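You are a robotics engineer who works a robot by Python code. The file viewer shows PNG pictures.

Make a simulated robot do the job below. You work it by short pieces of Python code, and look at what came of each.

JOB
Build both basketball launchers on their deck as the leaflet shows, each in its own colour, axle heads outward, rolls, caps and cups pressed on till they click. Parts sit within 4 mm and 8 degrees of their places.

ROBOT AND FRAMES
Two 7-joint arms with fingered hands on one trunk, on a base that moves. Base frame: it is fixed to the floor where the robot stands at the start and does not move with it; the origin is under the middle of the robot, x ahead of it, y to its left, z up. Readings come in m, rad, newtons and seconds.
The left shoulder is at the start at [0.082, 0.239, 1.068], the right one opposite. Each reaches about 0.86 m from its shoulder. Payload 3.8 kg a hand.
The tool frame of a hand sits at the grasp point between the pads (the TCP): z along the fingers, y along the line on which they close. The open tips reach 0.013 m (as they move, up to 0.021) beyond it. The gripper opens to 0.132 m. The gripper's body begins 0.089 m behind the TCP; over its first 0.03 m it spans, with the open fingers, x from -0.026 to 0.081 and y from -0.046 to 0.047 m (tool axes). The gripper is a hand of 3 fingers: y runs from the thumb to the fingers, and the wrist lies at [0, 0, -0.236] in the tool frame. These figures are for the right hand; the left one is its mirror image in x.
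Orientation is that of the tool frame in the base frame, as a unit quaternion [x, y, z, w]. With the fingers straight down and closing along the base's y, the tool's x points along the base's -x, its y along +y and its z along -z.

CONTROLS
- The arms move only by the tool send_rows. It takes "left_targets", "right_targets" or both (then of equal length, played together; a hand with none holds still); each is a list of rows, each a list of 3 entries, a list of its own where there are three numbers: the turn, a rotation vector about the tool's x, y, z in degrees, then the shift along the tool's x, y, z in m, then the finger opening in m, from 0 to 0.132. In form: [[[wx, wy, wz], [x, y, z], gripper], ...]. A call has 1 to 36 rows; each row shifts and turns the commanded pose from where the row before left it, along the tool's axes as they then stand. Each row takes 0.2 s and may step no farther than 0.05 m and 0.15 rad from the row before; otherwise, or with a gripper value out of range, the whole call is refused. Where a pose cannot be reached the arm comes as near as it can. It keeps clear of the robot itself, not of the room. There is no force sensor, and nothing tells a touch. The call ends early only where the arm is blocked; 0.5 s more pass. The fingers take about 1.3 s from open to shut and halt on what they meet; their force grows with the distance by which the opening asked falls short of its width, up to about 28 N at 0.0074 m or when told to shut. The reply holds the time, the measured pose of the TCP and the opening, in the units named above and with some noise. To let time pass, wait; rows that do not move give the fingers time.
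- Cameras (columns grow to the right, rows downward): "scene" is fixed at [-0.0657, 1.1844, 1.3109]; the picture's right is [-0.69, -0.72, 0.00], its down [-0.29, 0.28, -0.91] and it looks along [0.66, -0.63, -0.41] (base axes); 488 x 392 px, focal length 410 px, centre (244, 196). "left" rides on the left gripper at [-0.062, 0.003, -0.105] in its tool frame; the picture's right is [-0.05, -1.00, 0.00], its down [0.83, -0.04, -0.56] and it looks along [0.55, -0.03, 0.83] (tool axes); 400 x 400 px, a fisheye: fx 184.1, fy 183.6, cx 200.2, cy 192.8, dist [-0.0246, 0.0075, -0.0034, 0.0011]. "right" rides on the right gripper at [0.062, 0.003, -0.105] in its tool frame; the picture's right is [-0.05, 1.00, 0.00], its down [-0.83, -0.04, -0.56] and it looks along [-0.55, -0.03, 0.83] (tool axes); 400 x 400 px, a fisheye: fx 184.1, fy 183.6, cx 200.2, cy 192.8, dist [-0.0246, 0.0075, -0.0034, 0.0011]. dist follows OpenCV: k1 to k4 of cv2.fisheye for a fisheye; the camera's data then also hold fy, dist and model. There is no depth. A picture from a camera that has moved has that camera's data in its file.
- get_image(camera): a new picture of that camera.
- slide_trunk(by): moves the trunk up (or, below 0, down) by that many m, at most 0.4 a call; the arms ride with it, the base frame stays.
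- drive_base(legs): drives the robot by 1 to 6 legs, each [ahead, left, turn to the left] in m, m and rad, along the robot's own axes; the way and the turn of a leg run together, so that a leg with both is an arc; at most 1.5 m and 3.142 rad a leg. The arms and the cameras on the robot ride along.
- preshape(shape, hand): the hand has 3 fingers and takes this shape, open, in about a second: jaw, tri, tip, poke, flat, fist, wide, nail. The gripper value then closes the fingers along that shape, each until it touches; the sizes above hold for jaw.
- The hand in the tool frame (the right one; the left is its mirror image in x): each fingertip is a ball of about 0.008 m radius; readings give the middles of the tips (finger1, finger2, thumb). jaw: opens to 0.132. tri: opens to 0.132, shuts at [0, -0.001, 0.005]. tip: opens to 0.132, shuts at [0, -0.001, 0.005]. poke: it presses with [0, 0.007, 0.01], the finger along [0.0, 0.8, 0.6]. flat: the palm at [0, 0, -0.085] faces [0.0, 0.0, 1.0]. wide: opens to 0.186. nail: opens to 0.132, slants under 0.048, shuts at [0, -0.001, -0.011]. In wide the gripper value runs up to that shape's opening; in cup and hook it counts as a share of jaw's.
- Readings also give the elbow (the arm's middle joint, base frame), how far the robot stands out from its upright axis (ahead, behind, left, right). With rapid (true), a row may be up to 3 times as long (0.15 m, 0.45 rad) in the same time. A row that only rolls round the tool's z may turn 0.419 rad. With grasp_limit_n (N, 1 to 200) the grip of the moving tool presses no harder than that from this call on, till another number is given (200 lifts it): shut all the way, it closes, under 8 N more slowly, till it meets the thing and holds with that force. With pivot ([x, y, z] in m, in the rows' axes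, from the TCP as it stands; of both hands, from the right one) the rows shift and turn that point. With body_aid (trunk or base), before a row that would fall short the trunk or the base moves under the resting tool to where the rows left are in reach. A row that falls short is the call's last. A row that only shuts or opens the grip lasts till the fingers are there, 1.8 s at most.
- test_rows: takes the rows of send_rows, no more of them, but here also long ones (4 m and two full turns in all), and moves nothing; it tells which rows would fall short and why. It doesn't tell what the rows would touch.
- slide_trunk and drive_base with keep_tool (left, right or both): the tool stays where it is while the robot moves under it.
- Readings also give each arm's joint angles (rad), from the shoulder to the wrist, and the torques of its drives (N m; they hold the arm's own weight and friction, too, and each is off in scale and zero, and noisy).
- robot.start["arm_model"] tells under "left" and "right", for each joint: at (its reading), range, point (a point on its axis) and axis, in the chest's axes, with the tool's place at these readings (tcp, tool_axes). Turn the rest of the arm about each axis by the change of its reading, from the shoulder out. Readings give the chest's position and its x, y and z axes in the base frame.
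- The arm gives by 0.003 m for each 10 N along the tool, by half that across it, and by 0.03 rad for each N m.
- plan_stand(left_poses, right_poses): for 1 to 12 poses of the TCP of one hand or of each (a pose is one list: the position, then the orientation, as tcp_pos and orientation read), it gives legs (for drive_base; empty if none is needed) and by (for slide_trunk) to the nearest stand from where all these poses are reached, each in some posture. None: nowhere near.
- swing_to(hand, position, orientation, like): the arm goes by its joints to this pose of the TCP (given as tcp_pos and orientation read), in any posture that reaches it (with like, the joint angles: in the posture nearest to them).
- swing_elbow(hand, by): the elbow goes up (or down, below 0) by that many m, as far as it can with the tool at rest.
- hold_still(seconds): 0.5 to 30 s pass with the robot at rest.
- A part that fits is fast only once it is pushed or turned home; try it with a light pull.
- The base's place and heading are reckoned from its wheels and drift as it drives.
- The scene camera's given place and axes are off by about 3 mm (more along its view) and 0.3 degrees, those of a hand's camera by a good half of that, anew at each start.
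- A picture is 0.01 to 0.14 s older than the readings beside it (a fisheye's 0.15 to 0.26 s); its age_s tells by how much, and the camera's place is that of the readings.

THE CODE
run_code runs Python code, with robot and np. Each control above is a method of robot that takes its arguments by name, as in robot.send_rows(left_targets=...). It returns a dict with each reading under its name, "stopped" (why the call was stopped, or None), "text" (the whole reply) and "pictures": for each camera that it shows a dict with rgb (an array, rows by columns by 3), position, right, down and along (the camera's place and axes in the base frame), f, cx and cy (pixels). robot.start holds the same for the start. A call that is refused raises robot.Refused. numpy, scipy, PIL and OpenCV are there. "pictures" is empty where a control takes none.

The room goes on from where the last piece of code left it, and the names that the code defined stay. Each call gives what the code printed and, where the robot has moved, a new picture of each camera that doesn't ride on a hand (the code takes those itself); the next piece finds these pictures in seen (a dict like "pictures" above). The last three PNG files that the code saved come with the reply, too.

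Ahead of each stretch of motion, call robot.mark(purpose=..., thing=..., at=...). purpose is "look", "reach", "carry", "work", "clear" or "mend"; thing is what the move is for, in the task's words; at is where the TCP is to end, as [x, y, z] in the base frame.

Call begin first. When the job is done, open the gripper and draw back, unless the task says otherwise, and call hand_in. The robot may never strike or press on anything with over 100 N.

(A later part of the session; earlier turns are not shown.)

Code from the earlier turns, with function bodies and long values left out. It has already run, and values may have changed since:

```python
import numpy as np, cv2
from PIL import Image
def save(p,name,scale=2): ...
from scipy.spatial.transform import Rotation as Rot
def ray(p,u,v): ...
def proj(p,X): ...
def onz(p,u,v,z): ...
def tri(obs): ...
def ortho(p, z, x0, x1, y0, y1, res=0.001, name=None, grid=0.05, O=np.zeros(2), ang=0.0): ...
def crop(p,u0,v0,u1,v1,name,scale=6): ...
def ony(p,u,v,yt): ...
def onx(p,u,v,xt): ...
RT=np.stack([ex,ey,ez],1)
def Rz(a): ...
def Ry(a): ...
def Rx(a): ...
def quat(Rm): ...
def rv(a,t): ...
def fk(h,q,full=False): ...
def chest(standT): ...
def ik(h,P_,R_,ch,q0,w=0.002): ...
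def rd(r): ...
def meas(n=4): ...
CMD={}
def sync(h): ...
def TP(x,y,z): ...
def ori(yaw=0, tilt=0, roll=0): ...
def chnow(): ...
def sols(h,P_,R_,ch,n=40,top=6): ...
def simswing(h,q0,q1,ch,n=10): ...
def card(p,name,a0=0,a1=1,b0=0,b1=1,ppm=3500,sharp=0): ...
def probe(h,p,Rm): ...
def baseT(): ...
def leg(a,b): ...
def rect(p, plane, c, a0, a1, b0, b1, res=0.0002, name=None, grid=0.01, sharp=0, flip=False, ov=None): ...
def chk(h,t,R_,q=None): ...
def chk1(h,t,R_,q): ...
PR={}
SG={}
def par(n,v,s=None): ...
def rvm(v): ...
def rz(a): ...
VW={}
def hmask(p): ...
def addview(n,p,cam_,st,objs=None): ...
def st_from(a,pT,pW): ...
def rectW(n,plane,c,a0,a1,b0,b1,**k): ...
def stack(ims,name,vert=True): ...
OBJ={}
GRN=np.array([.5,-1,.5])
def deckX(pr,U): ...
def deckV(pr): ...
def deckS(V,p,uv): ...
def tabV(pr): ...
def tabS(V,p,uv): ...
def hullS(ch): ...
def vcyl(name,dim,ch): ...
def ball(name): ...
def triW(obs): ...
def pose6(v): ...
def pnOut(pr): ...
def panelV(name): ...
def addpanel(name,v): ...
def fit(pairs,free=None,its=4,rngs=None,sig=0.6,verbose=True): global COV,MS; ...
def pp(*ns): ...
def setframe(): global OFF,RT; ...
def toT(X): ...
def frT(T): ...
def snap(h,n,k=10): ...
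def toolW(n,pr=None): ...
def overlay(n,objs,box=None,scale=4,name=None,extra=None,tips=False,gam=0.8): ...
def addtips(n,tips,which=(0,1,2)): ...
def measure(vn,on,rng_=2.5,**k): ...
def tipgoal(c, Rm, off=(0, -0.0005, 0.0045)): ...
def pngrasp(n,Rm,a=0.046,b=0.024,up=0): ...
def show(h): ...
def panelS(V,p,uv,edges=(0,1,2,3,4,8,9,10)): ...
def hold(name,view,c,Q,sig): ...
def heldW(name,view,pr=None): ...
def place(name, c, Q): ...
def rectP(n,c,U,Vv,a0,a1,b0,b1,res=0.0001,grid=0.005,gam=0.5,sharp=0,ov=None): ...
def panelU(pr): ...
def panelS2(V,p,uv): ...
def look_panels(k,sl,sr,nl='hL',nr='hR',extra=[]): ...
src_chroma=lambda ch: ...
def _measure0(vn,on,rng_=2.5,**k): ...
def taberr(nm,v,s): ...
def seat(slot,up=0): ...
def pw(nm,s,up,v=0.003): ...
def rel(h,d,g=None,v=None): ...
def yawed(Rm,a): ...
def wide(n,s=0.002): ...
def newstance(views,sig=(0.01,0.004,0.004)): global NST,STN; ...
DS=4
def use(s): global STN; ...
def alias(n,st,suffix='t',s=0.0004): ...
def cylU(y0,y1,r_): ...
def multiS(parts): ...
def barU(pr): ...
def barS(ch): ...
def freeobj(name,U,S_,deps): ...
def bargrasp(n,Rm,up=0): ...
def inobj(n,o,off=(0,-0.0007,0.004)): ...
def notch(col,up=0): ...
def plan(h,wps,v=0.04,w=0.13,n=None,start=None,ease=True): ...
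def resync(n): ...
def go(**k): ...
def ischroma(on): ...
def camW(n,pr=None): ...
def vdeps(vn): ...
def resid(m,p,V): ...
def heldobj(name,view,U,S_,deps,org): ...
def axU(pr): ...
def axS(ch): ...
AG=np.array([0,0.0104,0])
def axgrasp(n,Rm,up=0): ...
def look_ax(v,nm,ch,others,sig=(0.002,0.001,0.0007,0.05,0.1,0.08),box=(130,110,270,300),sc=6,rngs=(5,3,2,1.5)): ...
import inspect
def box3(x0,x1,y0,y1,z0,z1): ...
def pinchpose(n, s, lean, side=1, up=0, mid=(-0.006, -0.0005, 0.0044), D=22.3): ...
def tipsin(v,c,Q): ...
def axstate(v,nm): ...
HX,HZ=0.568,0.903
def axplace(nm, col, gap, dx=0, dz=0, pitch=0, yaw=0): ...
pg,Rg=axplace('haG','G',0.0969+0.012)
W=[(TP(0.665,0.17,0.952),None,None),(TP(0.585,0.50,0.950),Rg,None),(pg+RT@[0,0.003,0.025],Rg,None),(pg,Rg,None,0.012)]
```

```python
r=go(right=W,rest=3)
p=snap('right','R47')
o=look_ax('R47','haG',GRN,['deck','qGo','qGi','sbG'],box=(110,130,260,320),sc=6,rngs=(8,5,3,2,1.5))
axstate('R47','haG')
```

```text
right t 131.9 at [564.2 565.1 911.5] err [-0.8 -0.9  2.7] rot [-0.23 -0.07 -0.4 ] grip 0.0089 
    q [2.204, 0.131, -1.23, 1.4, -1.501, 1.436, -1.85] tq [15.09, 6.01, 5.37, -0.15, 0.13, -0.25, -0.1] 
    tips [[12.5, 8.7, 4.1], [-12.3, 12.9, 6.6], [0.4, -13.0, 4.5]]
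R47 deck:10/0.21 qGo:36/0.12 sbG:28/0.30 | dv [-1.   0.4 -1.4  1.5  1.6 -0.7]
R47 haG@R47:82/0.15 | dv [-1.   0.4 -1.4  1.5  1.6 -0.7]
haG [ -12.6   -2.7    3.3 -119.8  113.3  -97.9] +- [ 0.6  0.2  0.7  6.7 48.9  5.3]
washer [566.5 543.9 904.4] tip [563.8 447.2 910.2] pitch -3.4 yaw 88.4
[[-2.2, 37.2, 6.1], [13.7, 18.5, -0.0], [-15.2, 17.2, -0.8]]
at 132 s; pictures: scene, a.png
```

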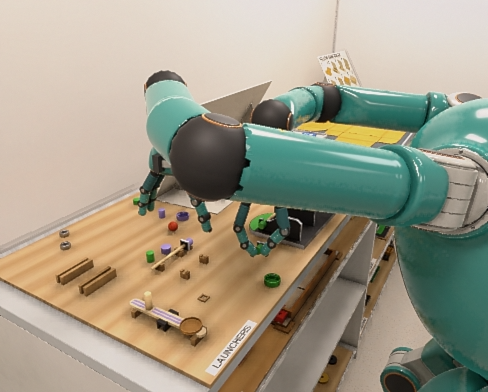

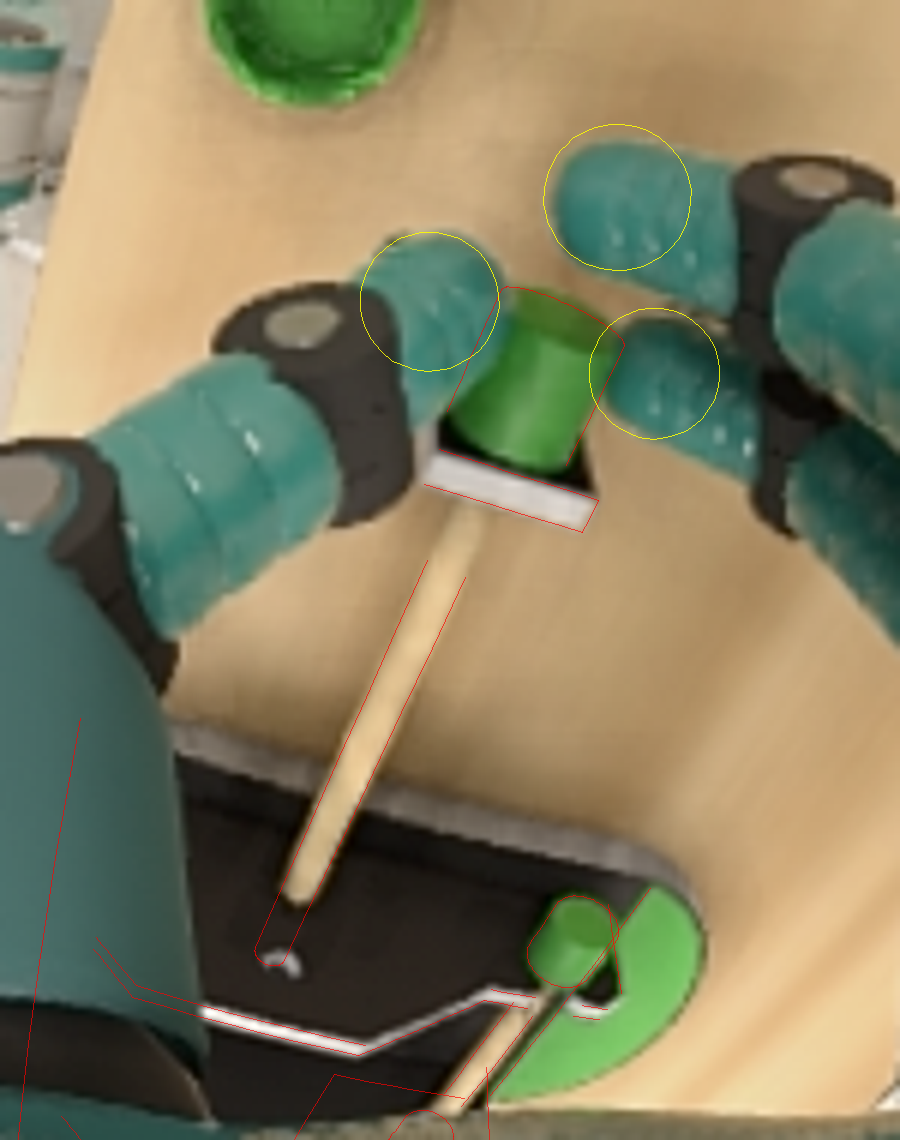

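```python
PR['haG'][3]=0.0;PR['haG'][5]=-0.075
o=look_ax('R47','haG',GRN,[],box=(110,130,260,320),sc=6,rngs=(4,3,2,1.5))
axstate('R47','haG')
from PIL import ImageOps
s=snap('scene','S47');Image.fromarray(s['rgb'][190:300,220:340]).resize((960,880),Image.BICUBIC).save('b.png')
q=snap('left','L47');Image.fromarray(q['rgb']).resize((1000,1000),Image.BICUBIC).save('c.png')
```

```text
R47 haG@R47:84/0.24 | dv [-1.   0.4 -1.4  1.5  1.6 -0.7]
haG [-11.9  -2.2   3.4  18.2  80.5 -60.1] +- [ 0.6  0.2  0.7  5.8 40.3  4.1]
washer [566.9 544.7 903. ] tip [567.1 448.1 895.1] pitch 4.7 yaw 90.1
[[-1.0, 37.1, 2.4], [13.9, 17.0, -1.5], [-15.0, 16.9, -1.3]]
at 132 s; pictures: a.png, b.png, c.png
```

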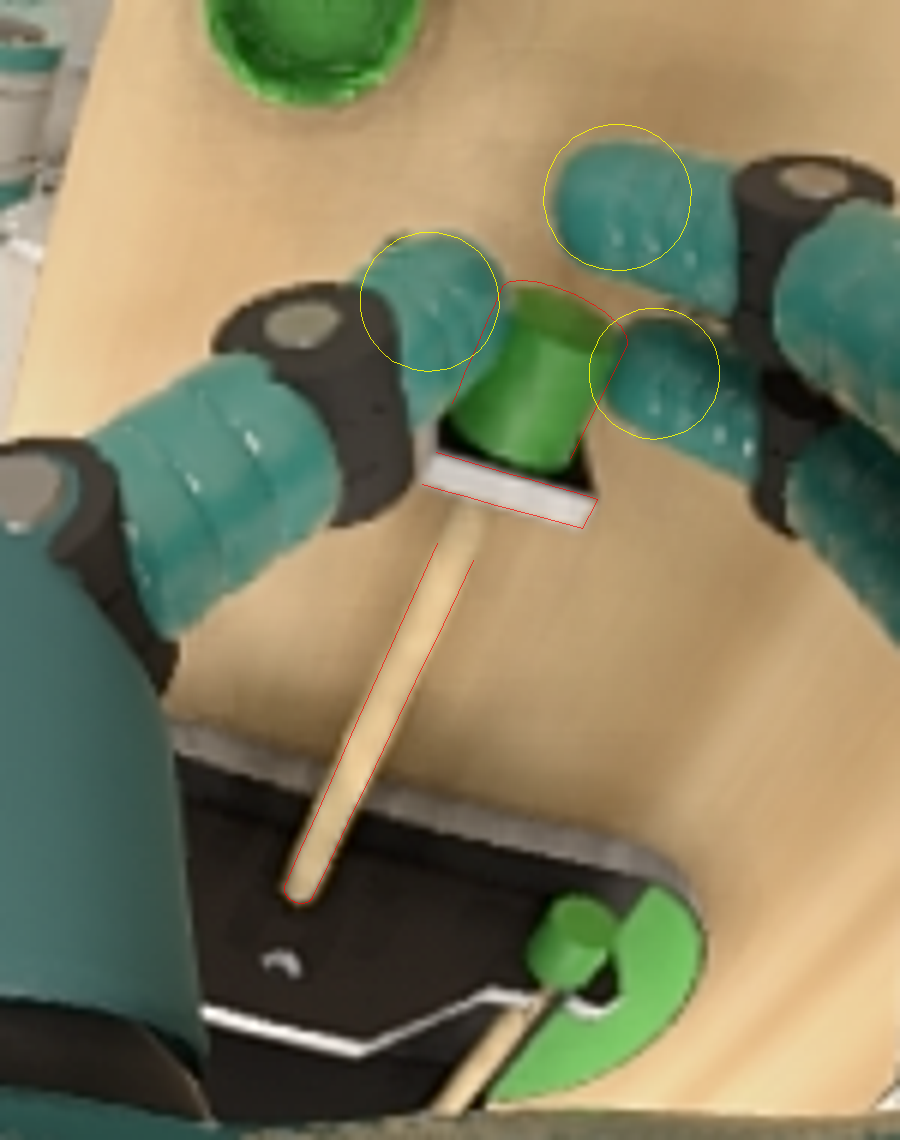

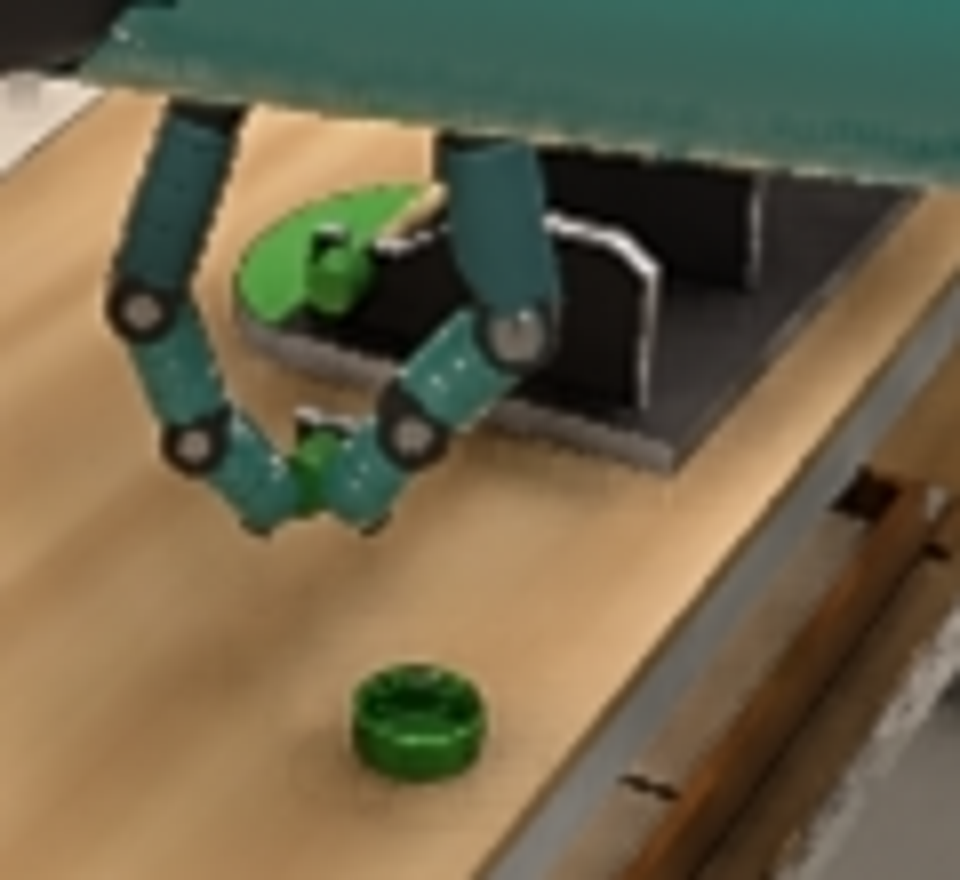

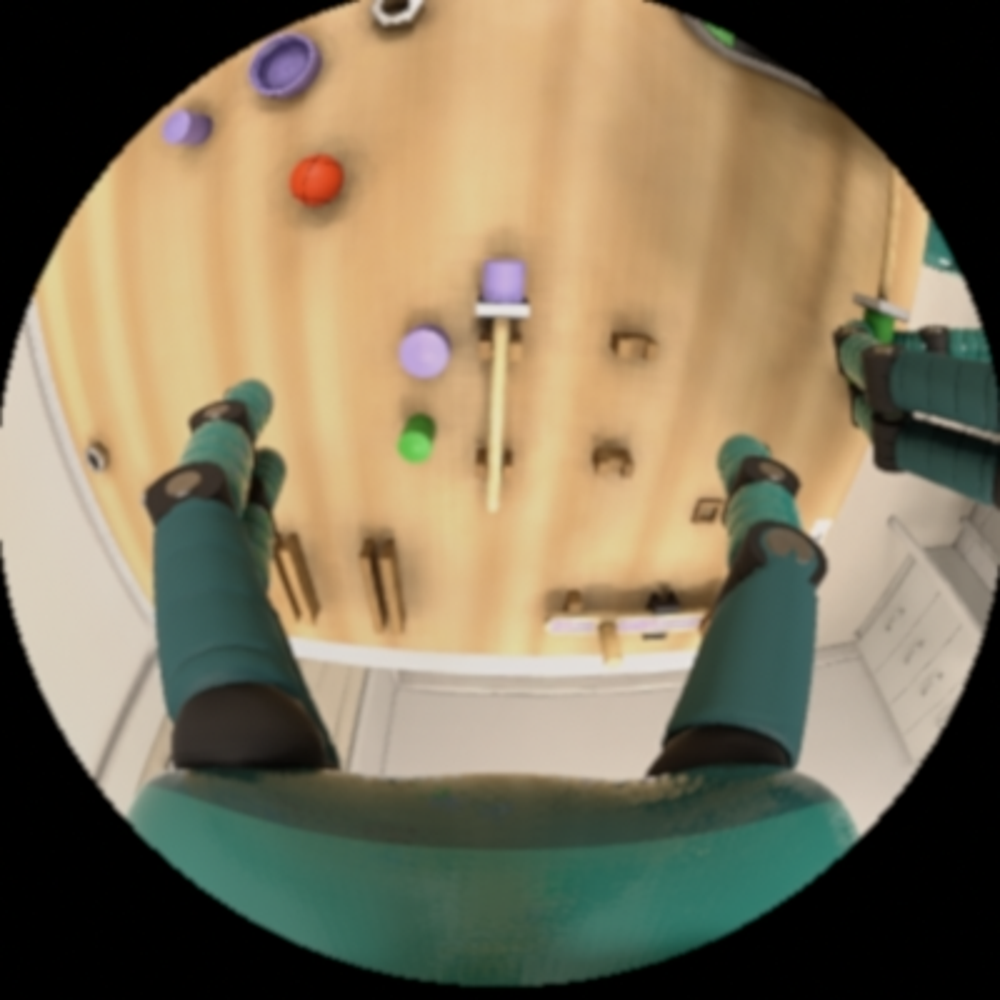

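```python
def holes(q,a=0.0333,b=0.035,r_=0.0035):
    c,Q=pose6(PR[q]);th=np.linspace(0,2*np.pi,25)
    return [c+np.c_[a+r_*np.cos(th),np.full(25,s*0.002),b+r_*np.sin(th)]@Q.T for s in (1,-1)]
overlay('R47',['qGo',o],(140,265,185,310),20,'a.png',extra=holes('qGo'))
print(holes('qGo')[0].mean(0),holes('qGi')[0].mean(0))
```

```text
[0.5683 0.4355 0.9035] [0.5683 0.3603 0.9033]
at 132 s; pictures: a.png
```

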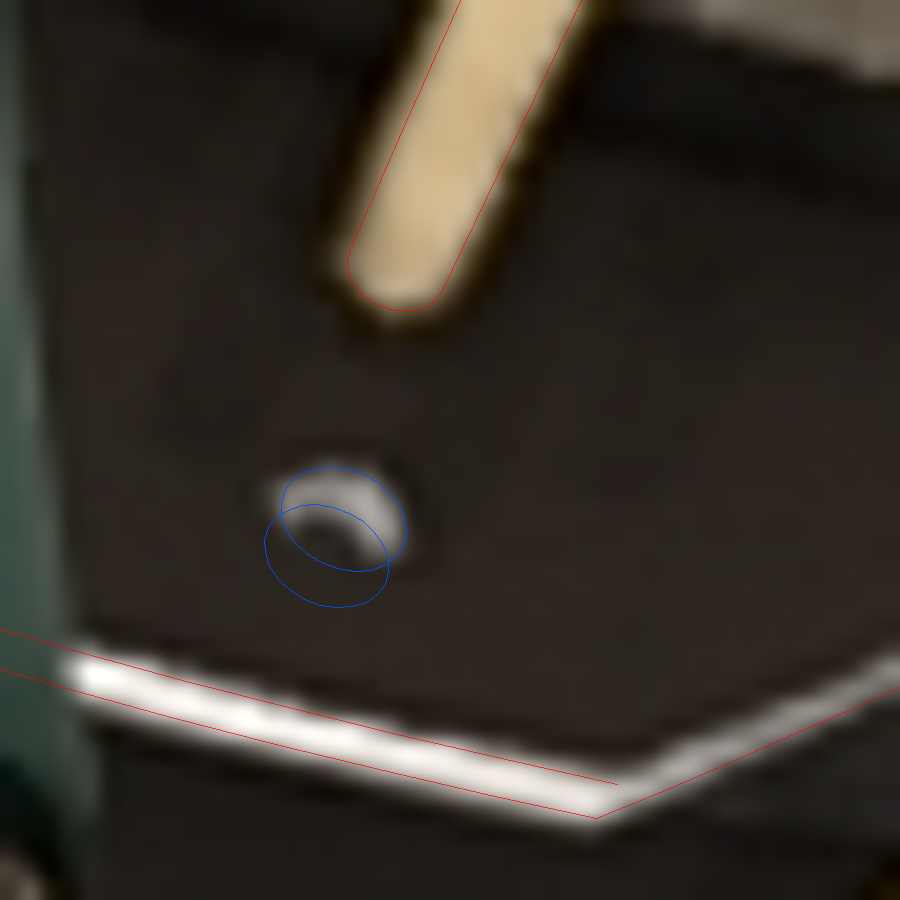

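```python
HX,HZ=0.5681,0.9034
resync('R47')
pg,Rg=axplace('haG','G',0.0969+0.004,dz=0.001)
print(toT(pg)-toT(CMD['right'][0]))
r=go(right=[(pg,Rg,None)],n=3,rest=2)
def chkax(v,nm,ch,objs,box=(135,240,195,310)):
    h=VW[v]['cam'];o=heldobj(nm,v,axU,axS(ch),['ax','cb'],AG)
    fit([(v,x) for x in objs],free=lambda n:n=='v_'+v,its=3,rngs=[3,2,1.5])
    return o
p=snap('right','R48')
o=look_ax('R48','haG',GRN,['deck','qGo','qGi','sbG'],box=(110,130,260,320),sc=6,rngs=(3,2,1.5))
axstate('R48','haG')
overlay('R48',['qGo',o],(140,260,185,305),20,'b.png',extra=holes('qGo'))
```

```text
resync right [563.8 565.9 909.6] d [-1.2 -0.1  0.8] [-0.06  0.05 -0.45]
[ 0.0012 -0.0076 -0.0004]
right t 133.0 at [565.5 558.3 908.3] err [ 0.5  0.1 -0.9] rot [-0.02 -0.09  0.3 ] grip 0.0089 
    q [2.234, 0.099, -1.246, 1.344, -1.468, 1.506, -1.869] tq [14.55, 5.81, 5.78, -0.17, -0.06, -0.21, -0.02] 
    tips [[12.5, 8.7, 4.1], [-12.3, 12.9, 6.6], [0.4, -13.0, 4.5]]
R48 deck:14/0.11 qGo:40/0.13 qGi:3/0.04 sbG:38/0.30 | dv [-1.1 -0.7 -0.1 -0.5  1.  -1.5]
R48 haG@R48:84/0.27 | dv [-1.1 -0.7 -0.1 -0.5  1.  -1.5]
haG [-11.8  -2.4   3.3  14.7  73.2 -57.1] +- [ 0.6  0.2  0.7  6.6 40.   4.1]
washer [567.7 536.  904. ] tip [568.2 439.1 904.7] pitch -0.4 yaw 90.3
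[[-0.7, 37.0, 2.5], [14.1, 17.0, -1.6], [-14.8, 16.9, -1.3]]
at 133 s; pictures: scene, a.png, b.png
```

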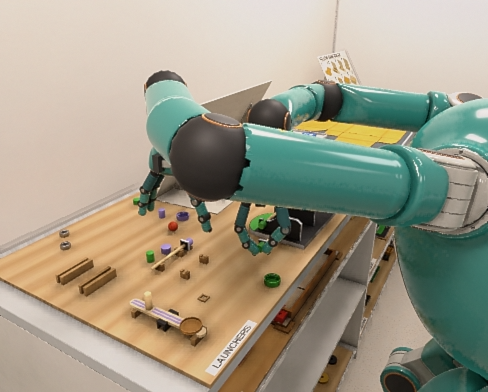

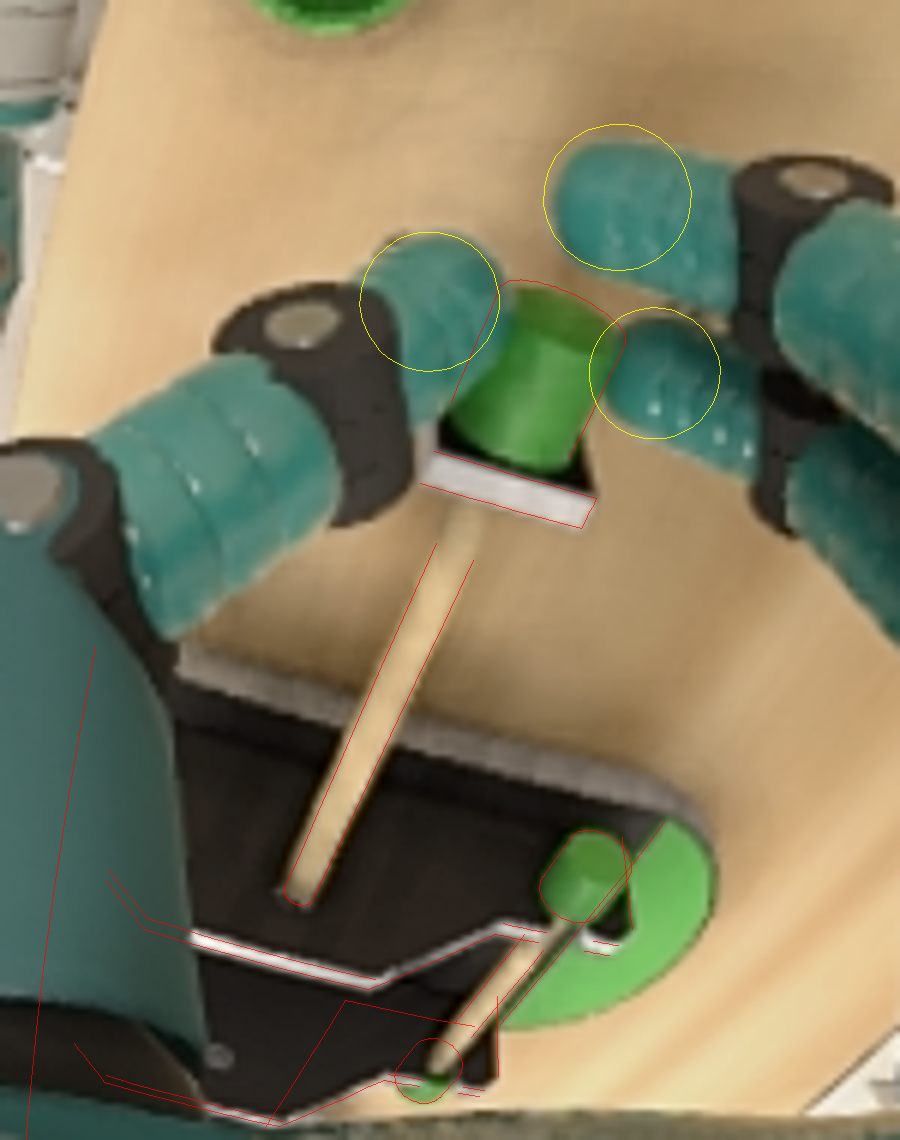

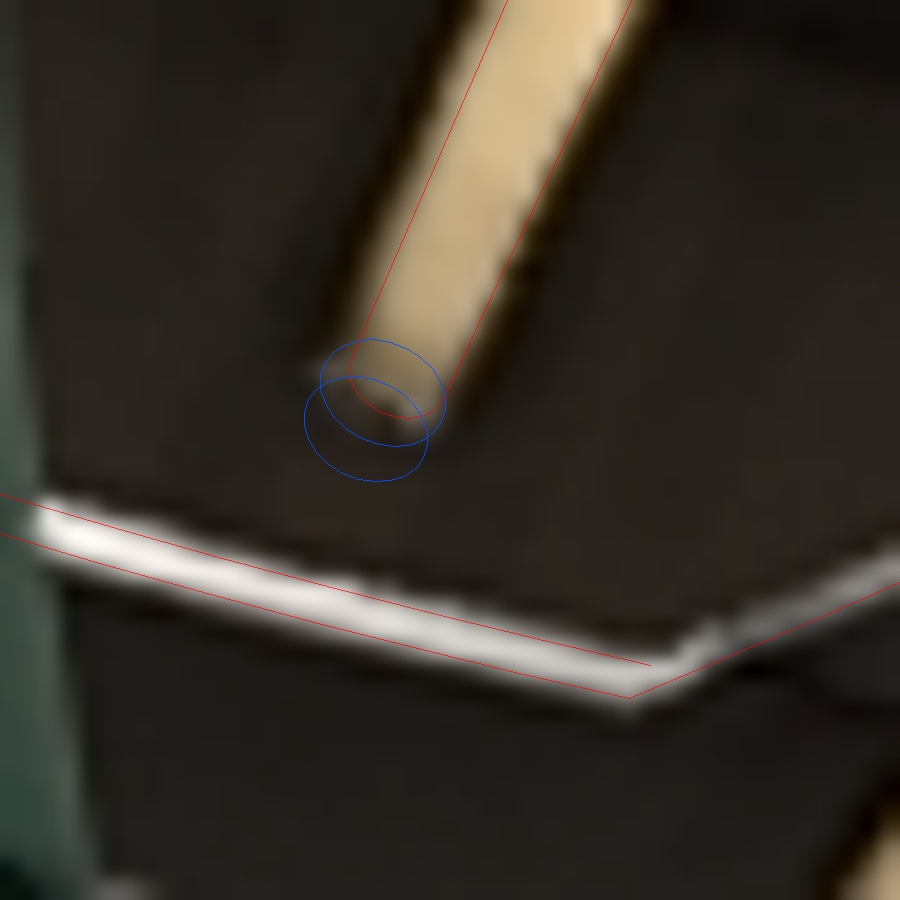

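```python
ims=[np.array(overlay(v,[],(148,265,173,290),20)) for v in('R46','R47','R48')]
Image.fromarray(np.hstack(ims)).save('a.png')
from scipy.ndimage import map_coordinates as mc
for v in('R45','R46','R47','R48'):
    I=VW[v]['p']['rgb'].astype(float);g=I[...,0]-I[...,2]
    # profile along the dowel
    a=np.array([166.2,265.]);b=np.array([159.6,279.6]);d=(b-a)/np.linalg.norm(b-a)
    t=np.arange(10,22,1.);P=a+t[:,None]*d
    print(v,np.round(mc(I[...,0],[P[:,1],P[:,0]],order=1)),np.round(mc(g,[P[:,1],P[:,0]],order=1)))
```

```text
R45 [231. 224. 222. 223. 223. 226. 227. 229. 225. 221. 220. 222.] [84. 83. 83. 82. 82. 82. 80. 79. 81. 85. 91. 94.]
R46 [222. 223. 223. 223. 223. 225. 226. 222. 219. 220. 220. 220.] [76. 74. 74. 74. 73. 73. 75. 77. 79. 82. 84. 85.]
R47 [201. 200. 195. 185. 180. 175. 119.  58.  25.  22.  25.  27.] [76. 75. 74. 73. 68. 60. 45. 28. 15. 10.  9.  9.]
R48 [178. 172. 162. 141. 122. 105.  85.  42.  24.  24.  27.  28.] [68. 65. 63. 58. 51. 42. 28. 17. 10.  9.  9. 10.]
at 133 s; pictures: a.png
```

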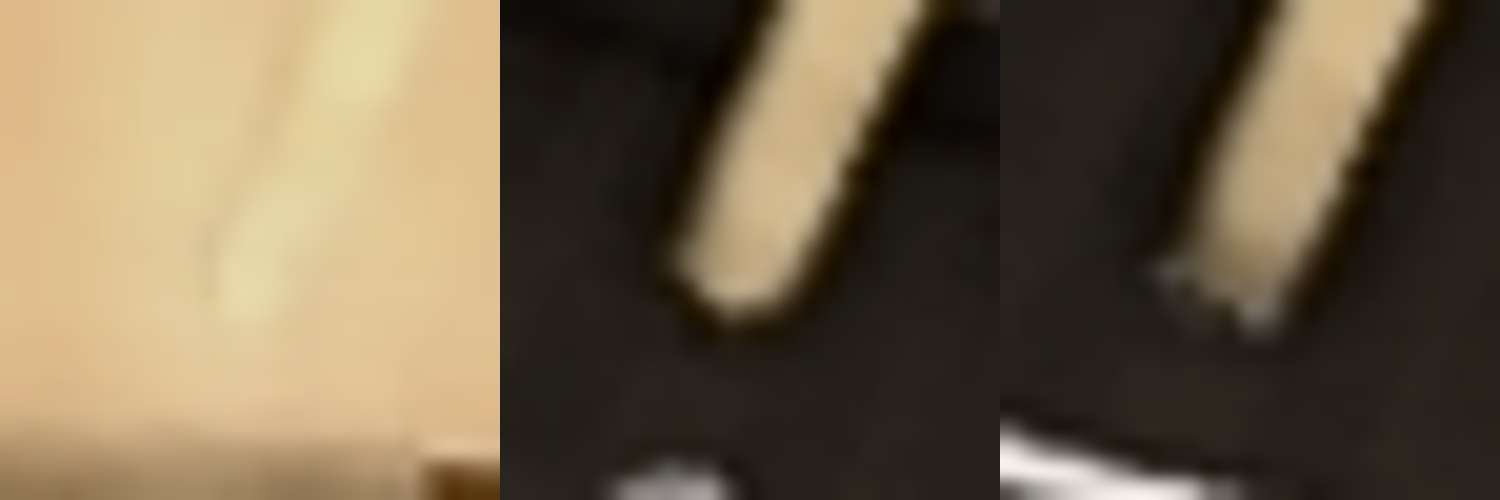

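```python
resync('R48')
robot.mark(purpose='work',thing='green axle through the panel holes',at=TP(0.565,0.467,0.908).tolist())
r=go(right=[rel('right',(0,-0.009,-0.0006))],n=3,rest=2)
p=snap('right','R49')
G4=['deck','qGo','qGi','sbG']
fit([('R49',x) for x in G4],free=lambda n:n=='v_R49',its=3,rngs=[3,2,1.5])
o=heldobj('haG','R49',axU,axS(GRN),['ax','cb'],AG);axstate('R49','haG')
overlay('R49',G4+[o],(110,130,260,320),6,'a.png')
overlay('R49',[],(135,255,195,315),16,'b.png',extra=holes('qGo')[:1]+holes('qGi')[:1])
```

```text
resync right [564.6 557.6 908.7] d [-0.4 -0.6 -0.5] [-0.07 -0.    0.19]
right t 134.2 at [565.9 549.3 908.8] err [1.3 0.7 0.7] rot [ 0.05 -0.09  0.11] grip 0.0089 
    q [2.225, 0.126, -1.246, 1.386, -1.471, 1.504, -1.854] tq [14.65, 5.39, 5.29, -0.92, 0.07, -0.23, -0.17] 
    tips [[12.5, 8.7, 4.1], [-12.3, 12.9, 6.6], [0.4, -13.0, 4.5]]
R49 deck:16/0.13 qGo:44/0.16 qGi:3/0.08 sbG:37/0.29 | dv [-1.2 -0.3 -1.   0.6  1.4 -1.3]
washer [567.7 527.4 903.2] tip [568.3 430.5 903.7] pitch -0.3 yaw 90.3
[[-0.7, 37.0, 2.5], [14.1, 17.0, -1.6], [-14.8, 16.9, -1.3]]
at 134 s; pictures: scene, a.png, b.png
```

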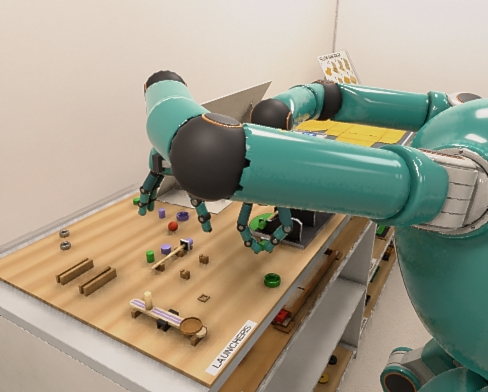

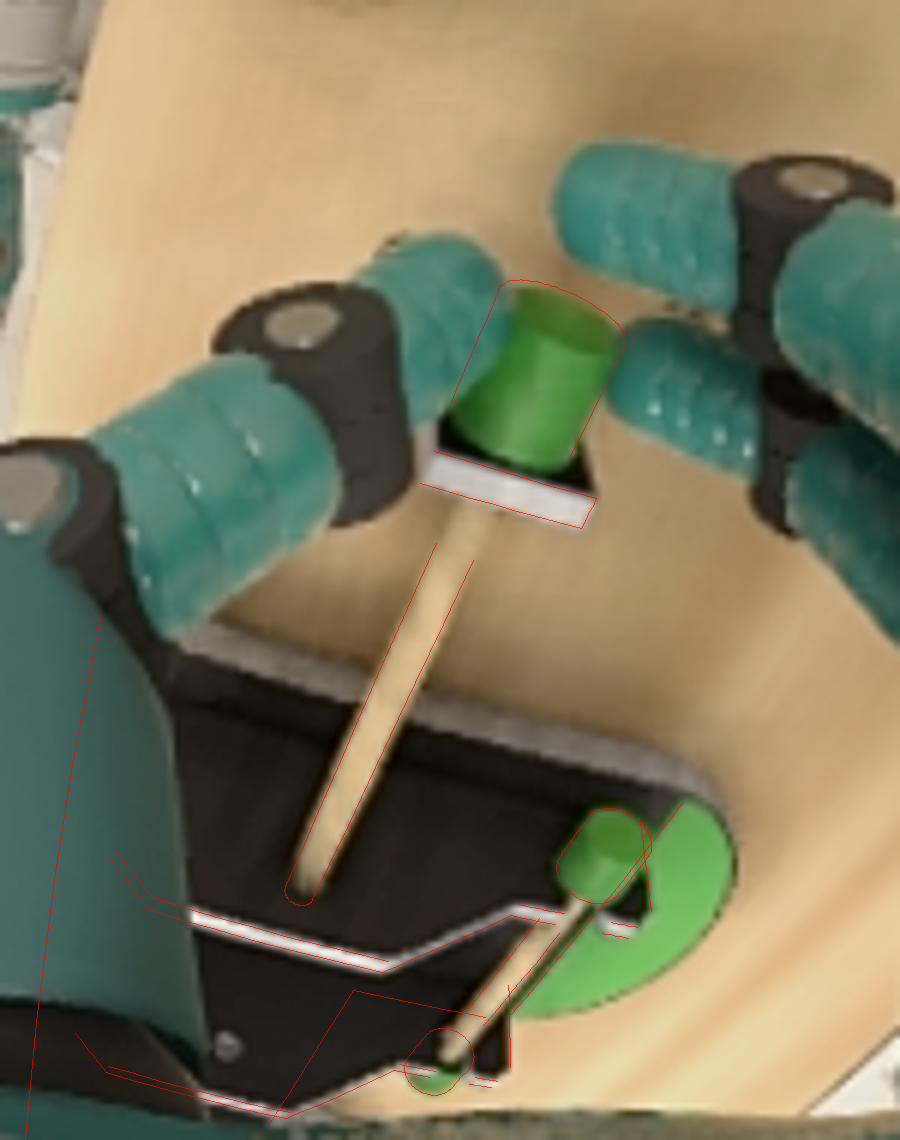

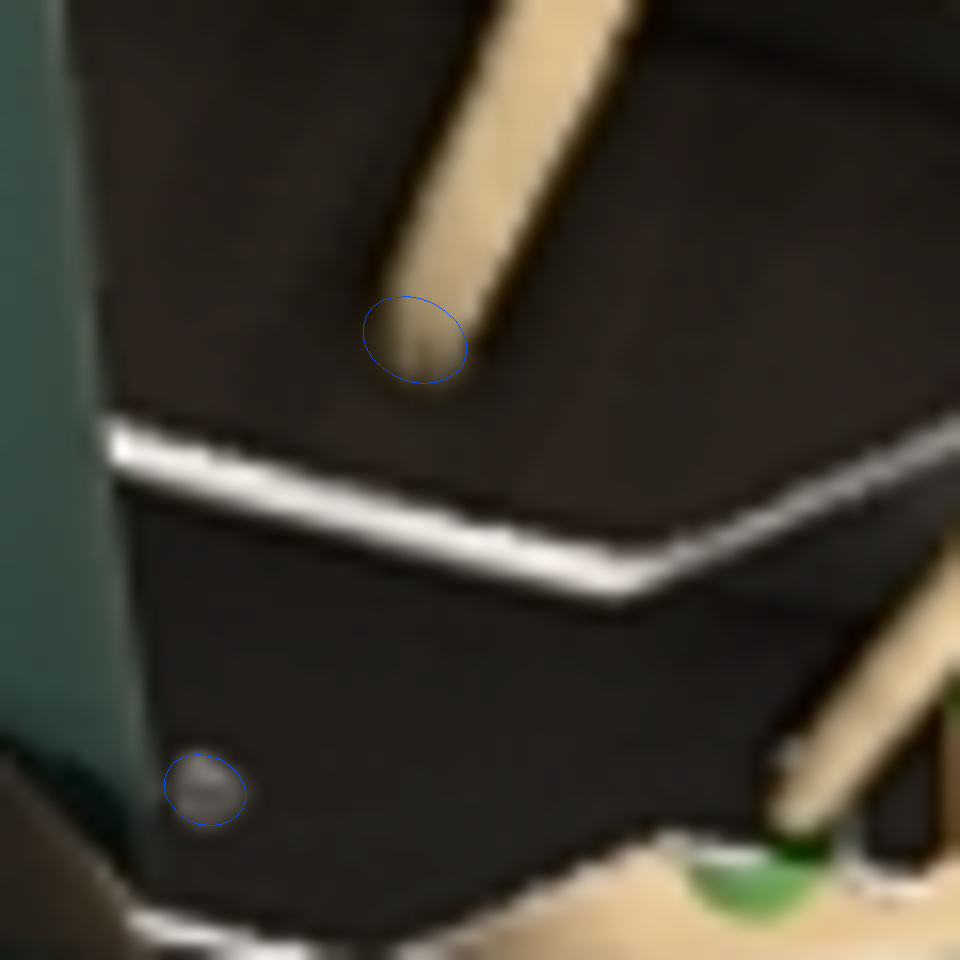

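```python
resync('R49')
r=go(right=[rel('right',(-0.0002,-0.065,0.0002))],v=0.011,rest=2)
p=snap('right','R50')
fit([('R50',x) for x in G4],free=lambda n:n=='v_R50',its=3,rngs=[3,2,1.5])
o=heldobj('haG','R50',axU,axS(GRN),['ax','cb'],AG);axstate('R50','haG')
overlay('R50',G4+[o],(110,130,290,320),6,'a.png')
overlay('R50',[o],(140,250,190,300),18,'b.png',extra=holes('qGo')[:1]+holes('qGi'))
```

```text
resync right [564.7 549.  907.9] d [ 0.1  0.4 -0.2] [ 0.1  -0.01  0.  ]
right t 136.3 at [565.8 484.9 908.4] err [1.3 0.9 0.3] rot [-0.05 -0.08  0.11] grip 0.0089 
    q [2.162, 0.319, -1.241, 1.663, -1.471, 1.508, -1.778] tq [15.49, 4.07, 5.75, -0.66, 0.07, -0.07, -0.16] 
    tips [[12.5, 8.7, 4.1], [-12.3, 12.9, 6.6], [0.4, -13.0, 4.5]]
R50 deck:30/0.20 qGo:24/1.66 qGi:37/0.13 sbG:51/0.30 | dv [-1.2  0.4 -1.3  1.4  1.6 -0.2]
washer [567.7 464.5 901.8] tip [568.4 367.6 902.2] pitch -0.2 yaw 90.4
[[-0.7, 37.0, 2.5], [14.1, 17.0, -1.6], [-14.8, 16.9, -1.3]]
at 136 s; pictures: scene, a.png, b.png
```

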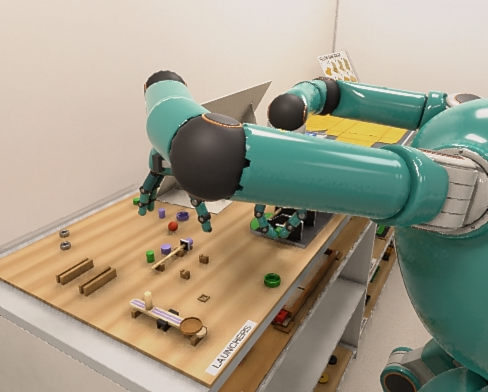

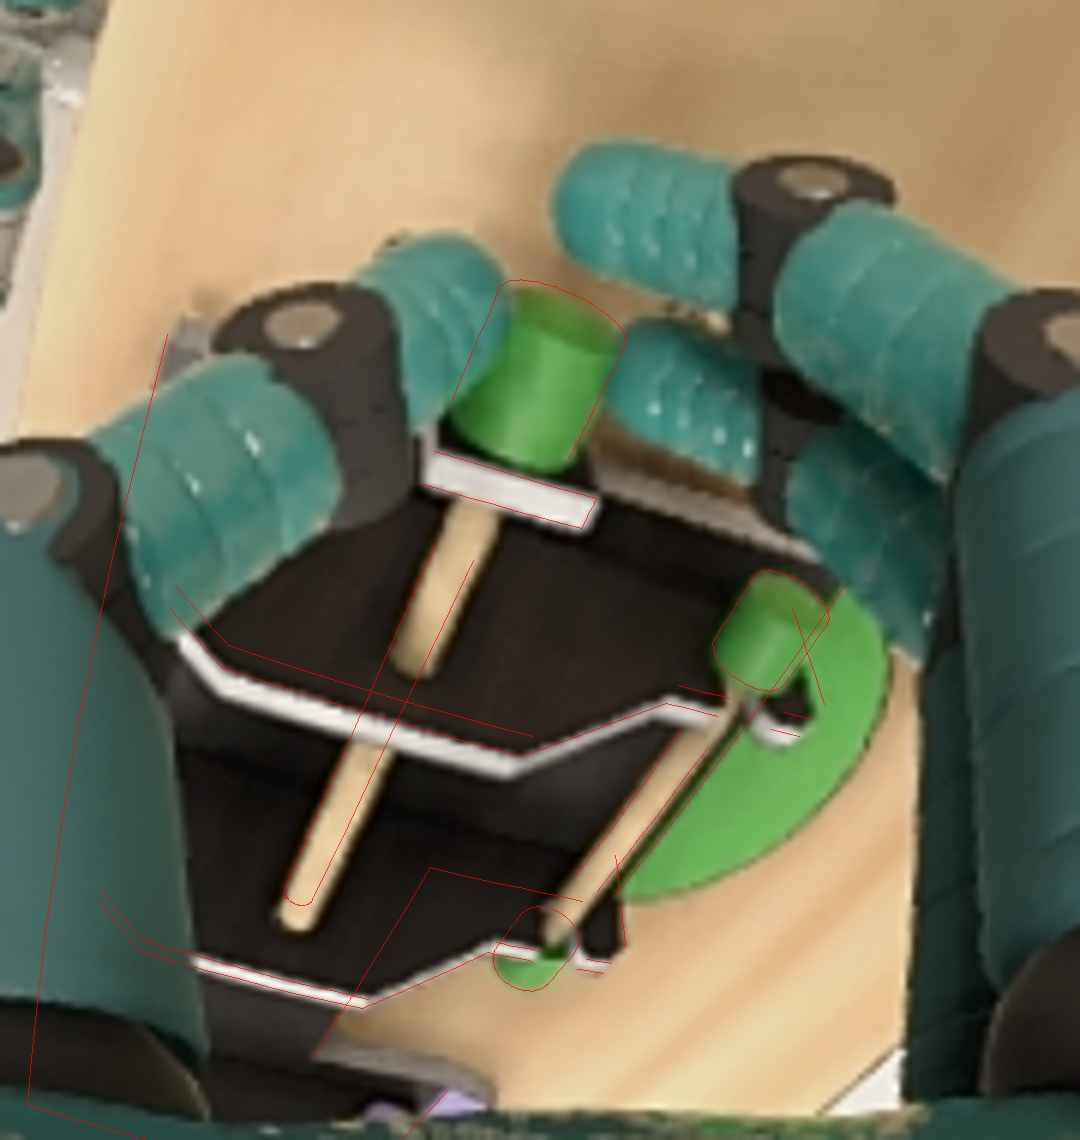

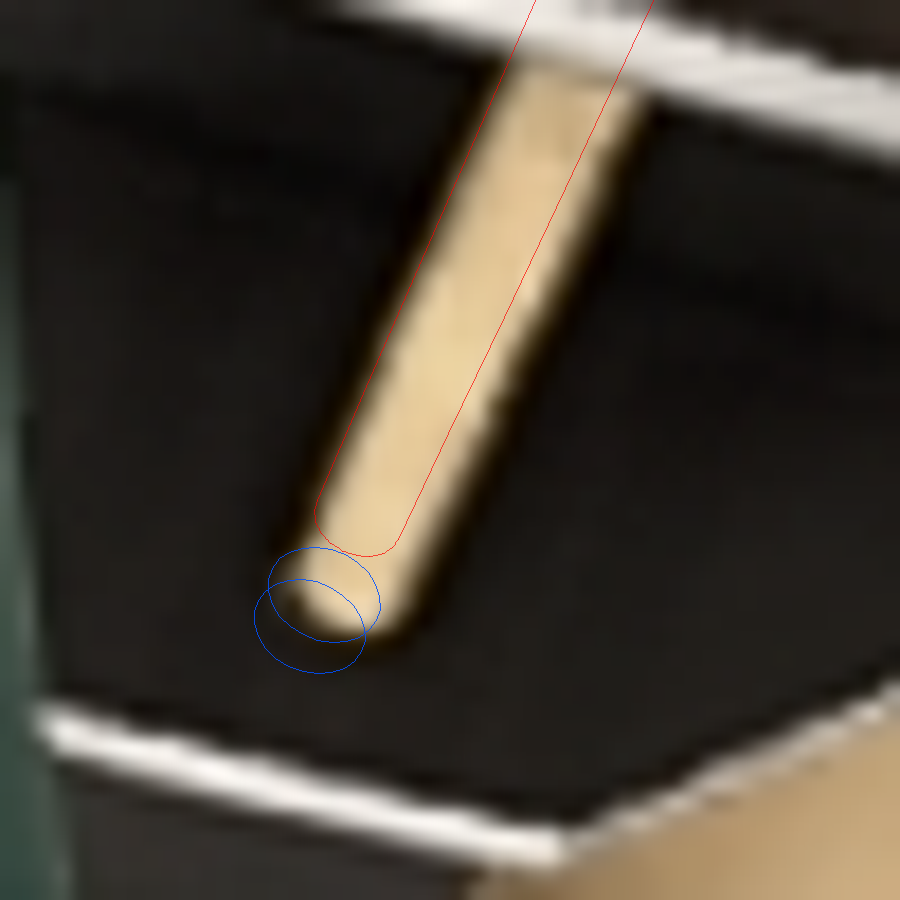

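```python
qGo0=PR['qGo'].copy();sg0=[x.copy() for x in SG['qGo']];print(sg0)
fit([('R50',x) for x in ['deck','qGi','sbG']],free=lambda n:n=='v_R50',its=3,rngs=[3,2,1.5])
par('qGo',qGo0+[0,0,0,0.08,0,0],[0.0005,0.0007,0.0005,0.1,0.005,0.01])
fit([('R50','qGo')],free=lambda n:n=='qGo',its=4,rngs=[4,3,2,1.5]);pp('qGo')
PR['haG'][3]-=0.06
o=look_ax('R50','haG',GRN,[],rngs=(3,2,1.5));axstate('R50','haG')
overlay('R50',G4+[o],(110,130,290,320),6,'a.png',extra=holes('qGo')[:1]+holes('qGi')[:1])
print(holes('qGo')[0].mean(0))
```

```text
[array([0.5348, 0.4332, 0.8682, 0.    , 0.    , 0.    ]), array([0.001, 0.001, 0.001, 0.1  , 0.005, 0.02 ])]
R50 deck:30/0.20 qGi:37/0.15 sbG:52/0.27 | dv [-1.2  0.5 -1.4  1.3  1.5 -0.3]
R50 qGo:63/0.12 | dv [-1.2  0.5 -1.4  1.3  1.5 -0.3]
qGo [534.9 433.5 868.6  94.8   1.1  -1.6] +- [ 0.3  0.6  0.4 14.5  4.3  5.3]
R50 haG@R50:79/0.30 | dv [-1.2  0.5 -1.4  1.3  1.5 -0.3]
haG [-12.1  -2.2   3.1 -36.5  89.  -61.6] +- [ 0.6  0.2  0.7  5.8 43.7  3.9]
washer [568.1 464.4 902.4] tip [568.5 367.6 907.8] pitch -3.2 yaw 90.2
[[-1.2, 37.1, 3.6], [13.8, 17.4, -1.3], [-15.1, 17.1, -1.3]]
[0.5683 0.4321 0.9035]
at 136 s; pictures: a.png
```

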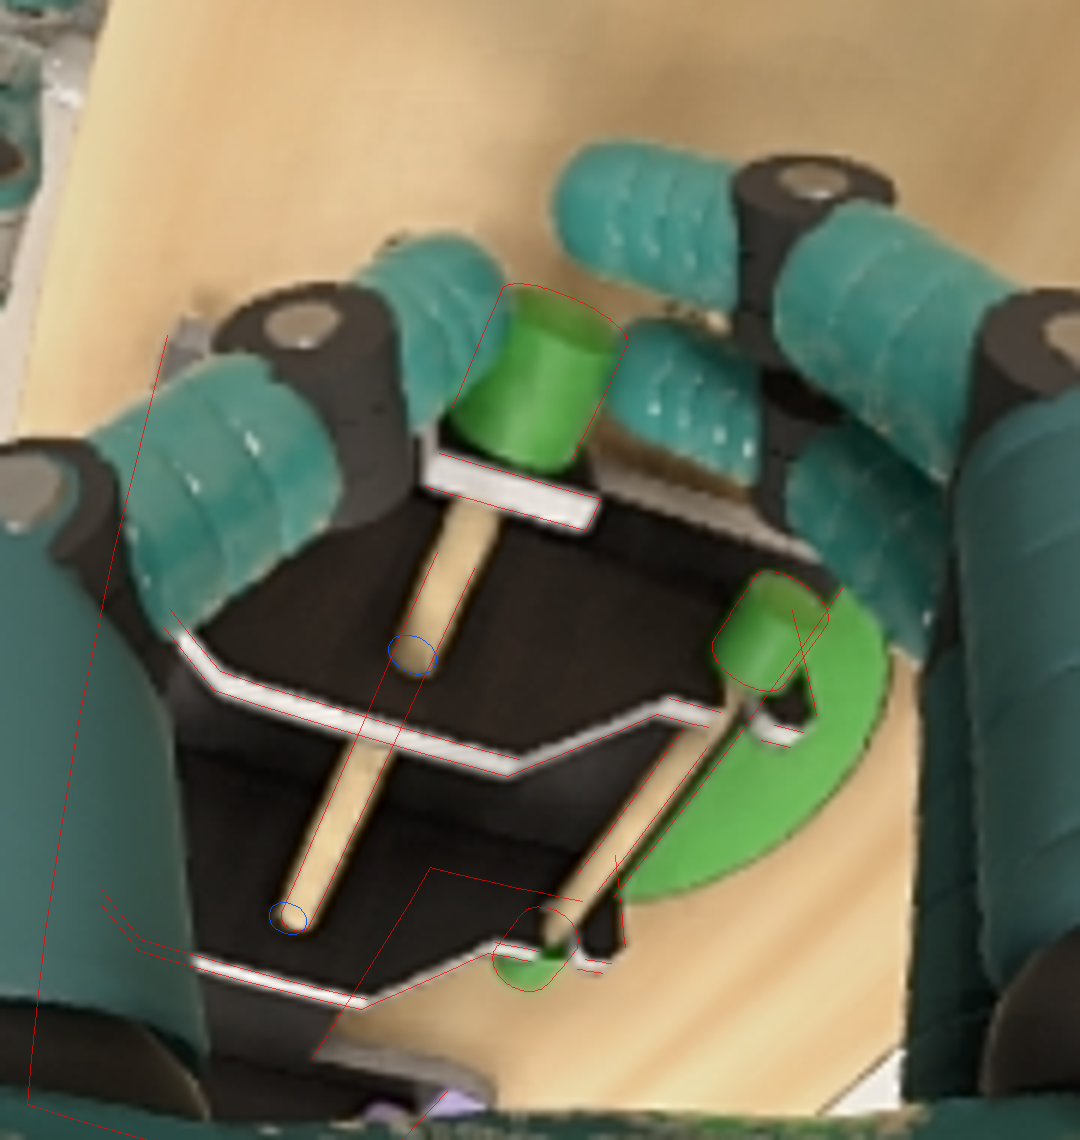

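```python
resync('R50')
def about(h,piv,Rw,d=(0,0,0)):
    p=toT(CMD[h][0]);return (frT(np.asarray(piv)+Rw@(p-piv)+d),RT@Rw@RT.T@CMD[h][1],None)
w=about('right',np.array([0.5683,0.430,0.904]),Rx(3.0),(-0.0003,-0.002,0.0004))
print(toT(w[0])-toT(CMD['right'][0]))
r=go(right=[w],n=3,rest=2)
def chk2(v,nm,ch,fixed,loose,box=(140,250,190,300)):
    snap(VW['R50']['cam'] if v[0]=='R' else 'left',v)
    fit([(v,x) for x in fixed],free=lambda n:n=='v_'+v,its=3,rngs=[3,2,1.5])
    for q in loose:
        par(q,PR[q],[0.0005,0.0007,0.0005,0.1,0.005,0.01]);fit([(v,q)],free=lambda n:n==q,its=5,rngs=[6,4,3,2,1.5],verbose=False);pp(q)
    o=look_ax(v,nm,ch,[],rngs=(3,2,1.5));axstate(v,nm)
    ex=sum([holes(q)[:1] if q[1]=='G' else holes(q)[1:] for q in (('qGo','qGi') if ch is GRN else ('qPo','qPi'))],[])
    overlay(v,fixed+loose+[o],(110,130,290,320),6,'a.png',extra=ex)
    overlay(v,[o],box,18,'b.png',extra=ex)
chk2('R51','haG',GRN,['deck','qGi','sbG'],['qGo'])
```

```text
resync right [564.7 486.2 906.4] d [ 0.2  2.2 -1.6] [0.06 0.03 0.05]
[-0.0003 -0.0022  0.0033]
right t 137.4 at [563.9 480.5 911.7] err [-0.5 -3.5  1.9] rot [-0.11  0.07 -0.04] grip 0.0089 
    q [2.143, 0.361, -1.222, 1.721, -1.489, 1.473, -1.766] tq [14.79, 4.77, 5.61, -1.19, 0.07, -0.1, -0.1] 
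    tips [[12.5, 8.7, 4.1], [-12.3, 12.9, 6.6], [0.4, -13.0, 4.5]]
R51 deck:25/0.24 qGi:38/0.18 sbG:52/0.28 | dv [-0.5  1.8 -2.2  3.1  0.9  0.8]
qGo [534.8 433.3 868.6 100.7   1.5  -2.2] +- [ 0.3  0.6  0.4 14.   4.5  5.3]
R51 haG@R51:76/0.33 | dv [-0.5  1.8 -2.2  3.1  0.9  0.8]
haG [-12.1  -2.1   3.  -39.3  76.5 -64.4] +- [ 0.6  0.3  0.7  8.8 43.3  4.9]
washer [567.6 461.7 905.2] tip [567.8 364.8 905.7] pitch -0.3 yaw 90.1
[[-1.3, 37.0, 3.6], [13.7, 17.4, -1.5], [-15.2, 17.0, -1.2]]
at 137 s; pictures: scene, a.png, b.png
```

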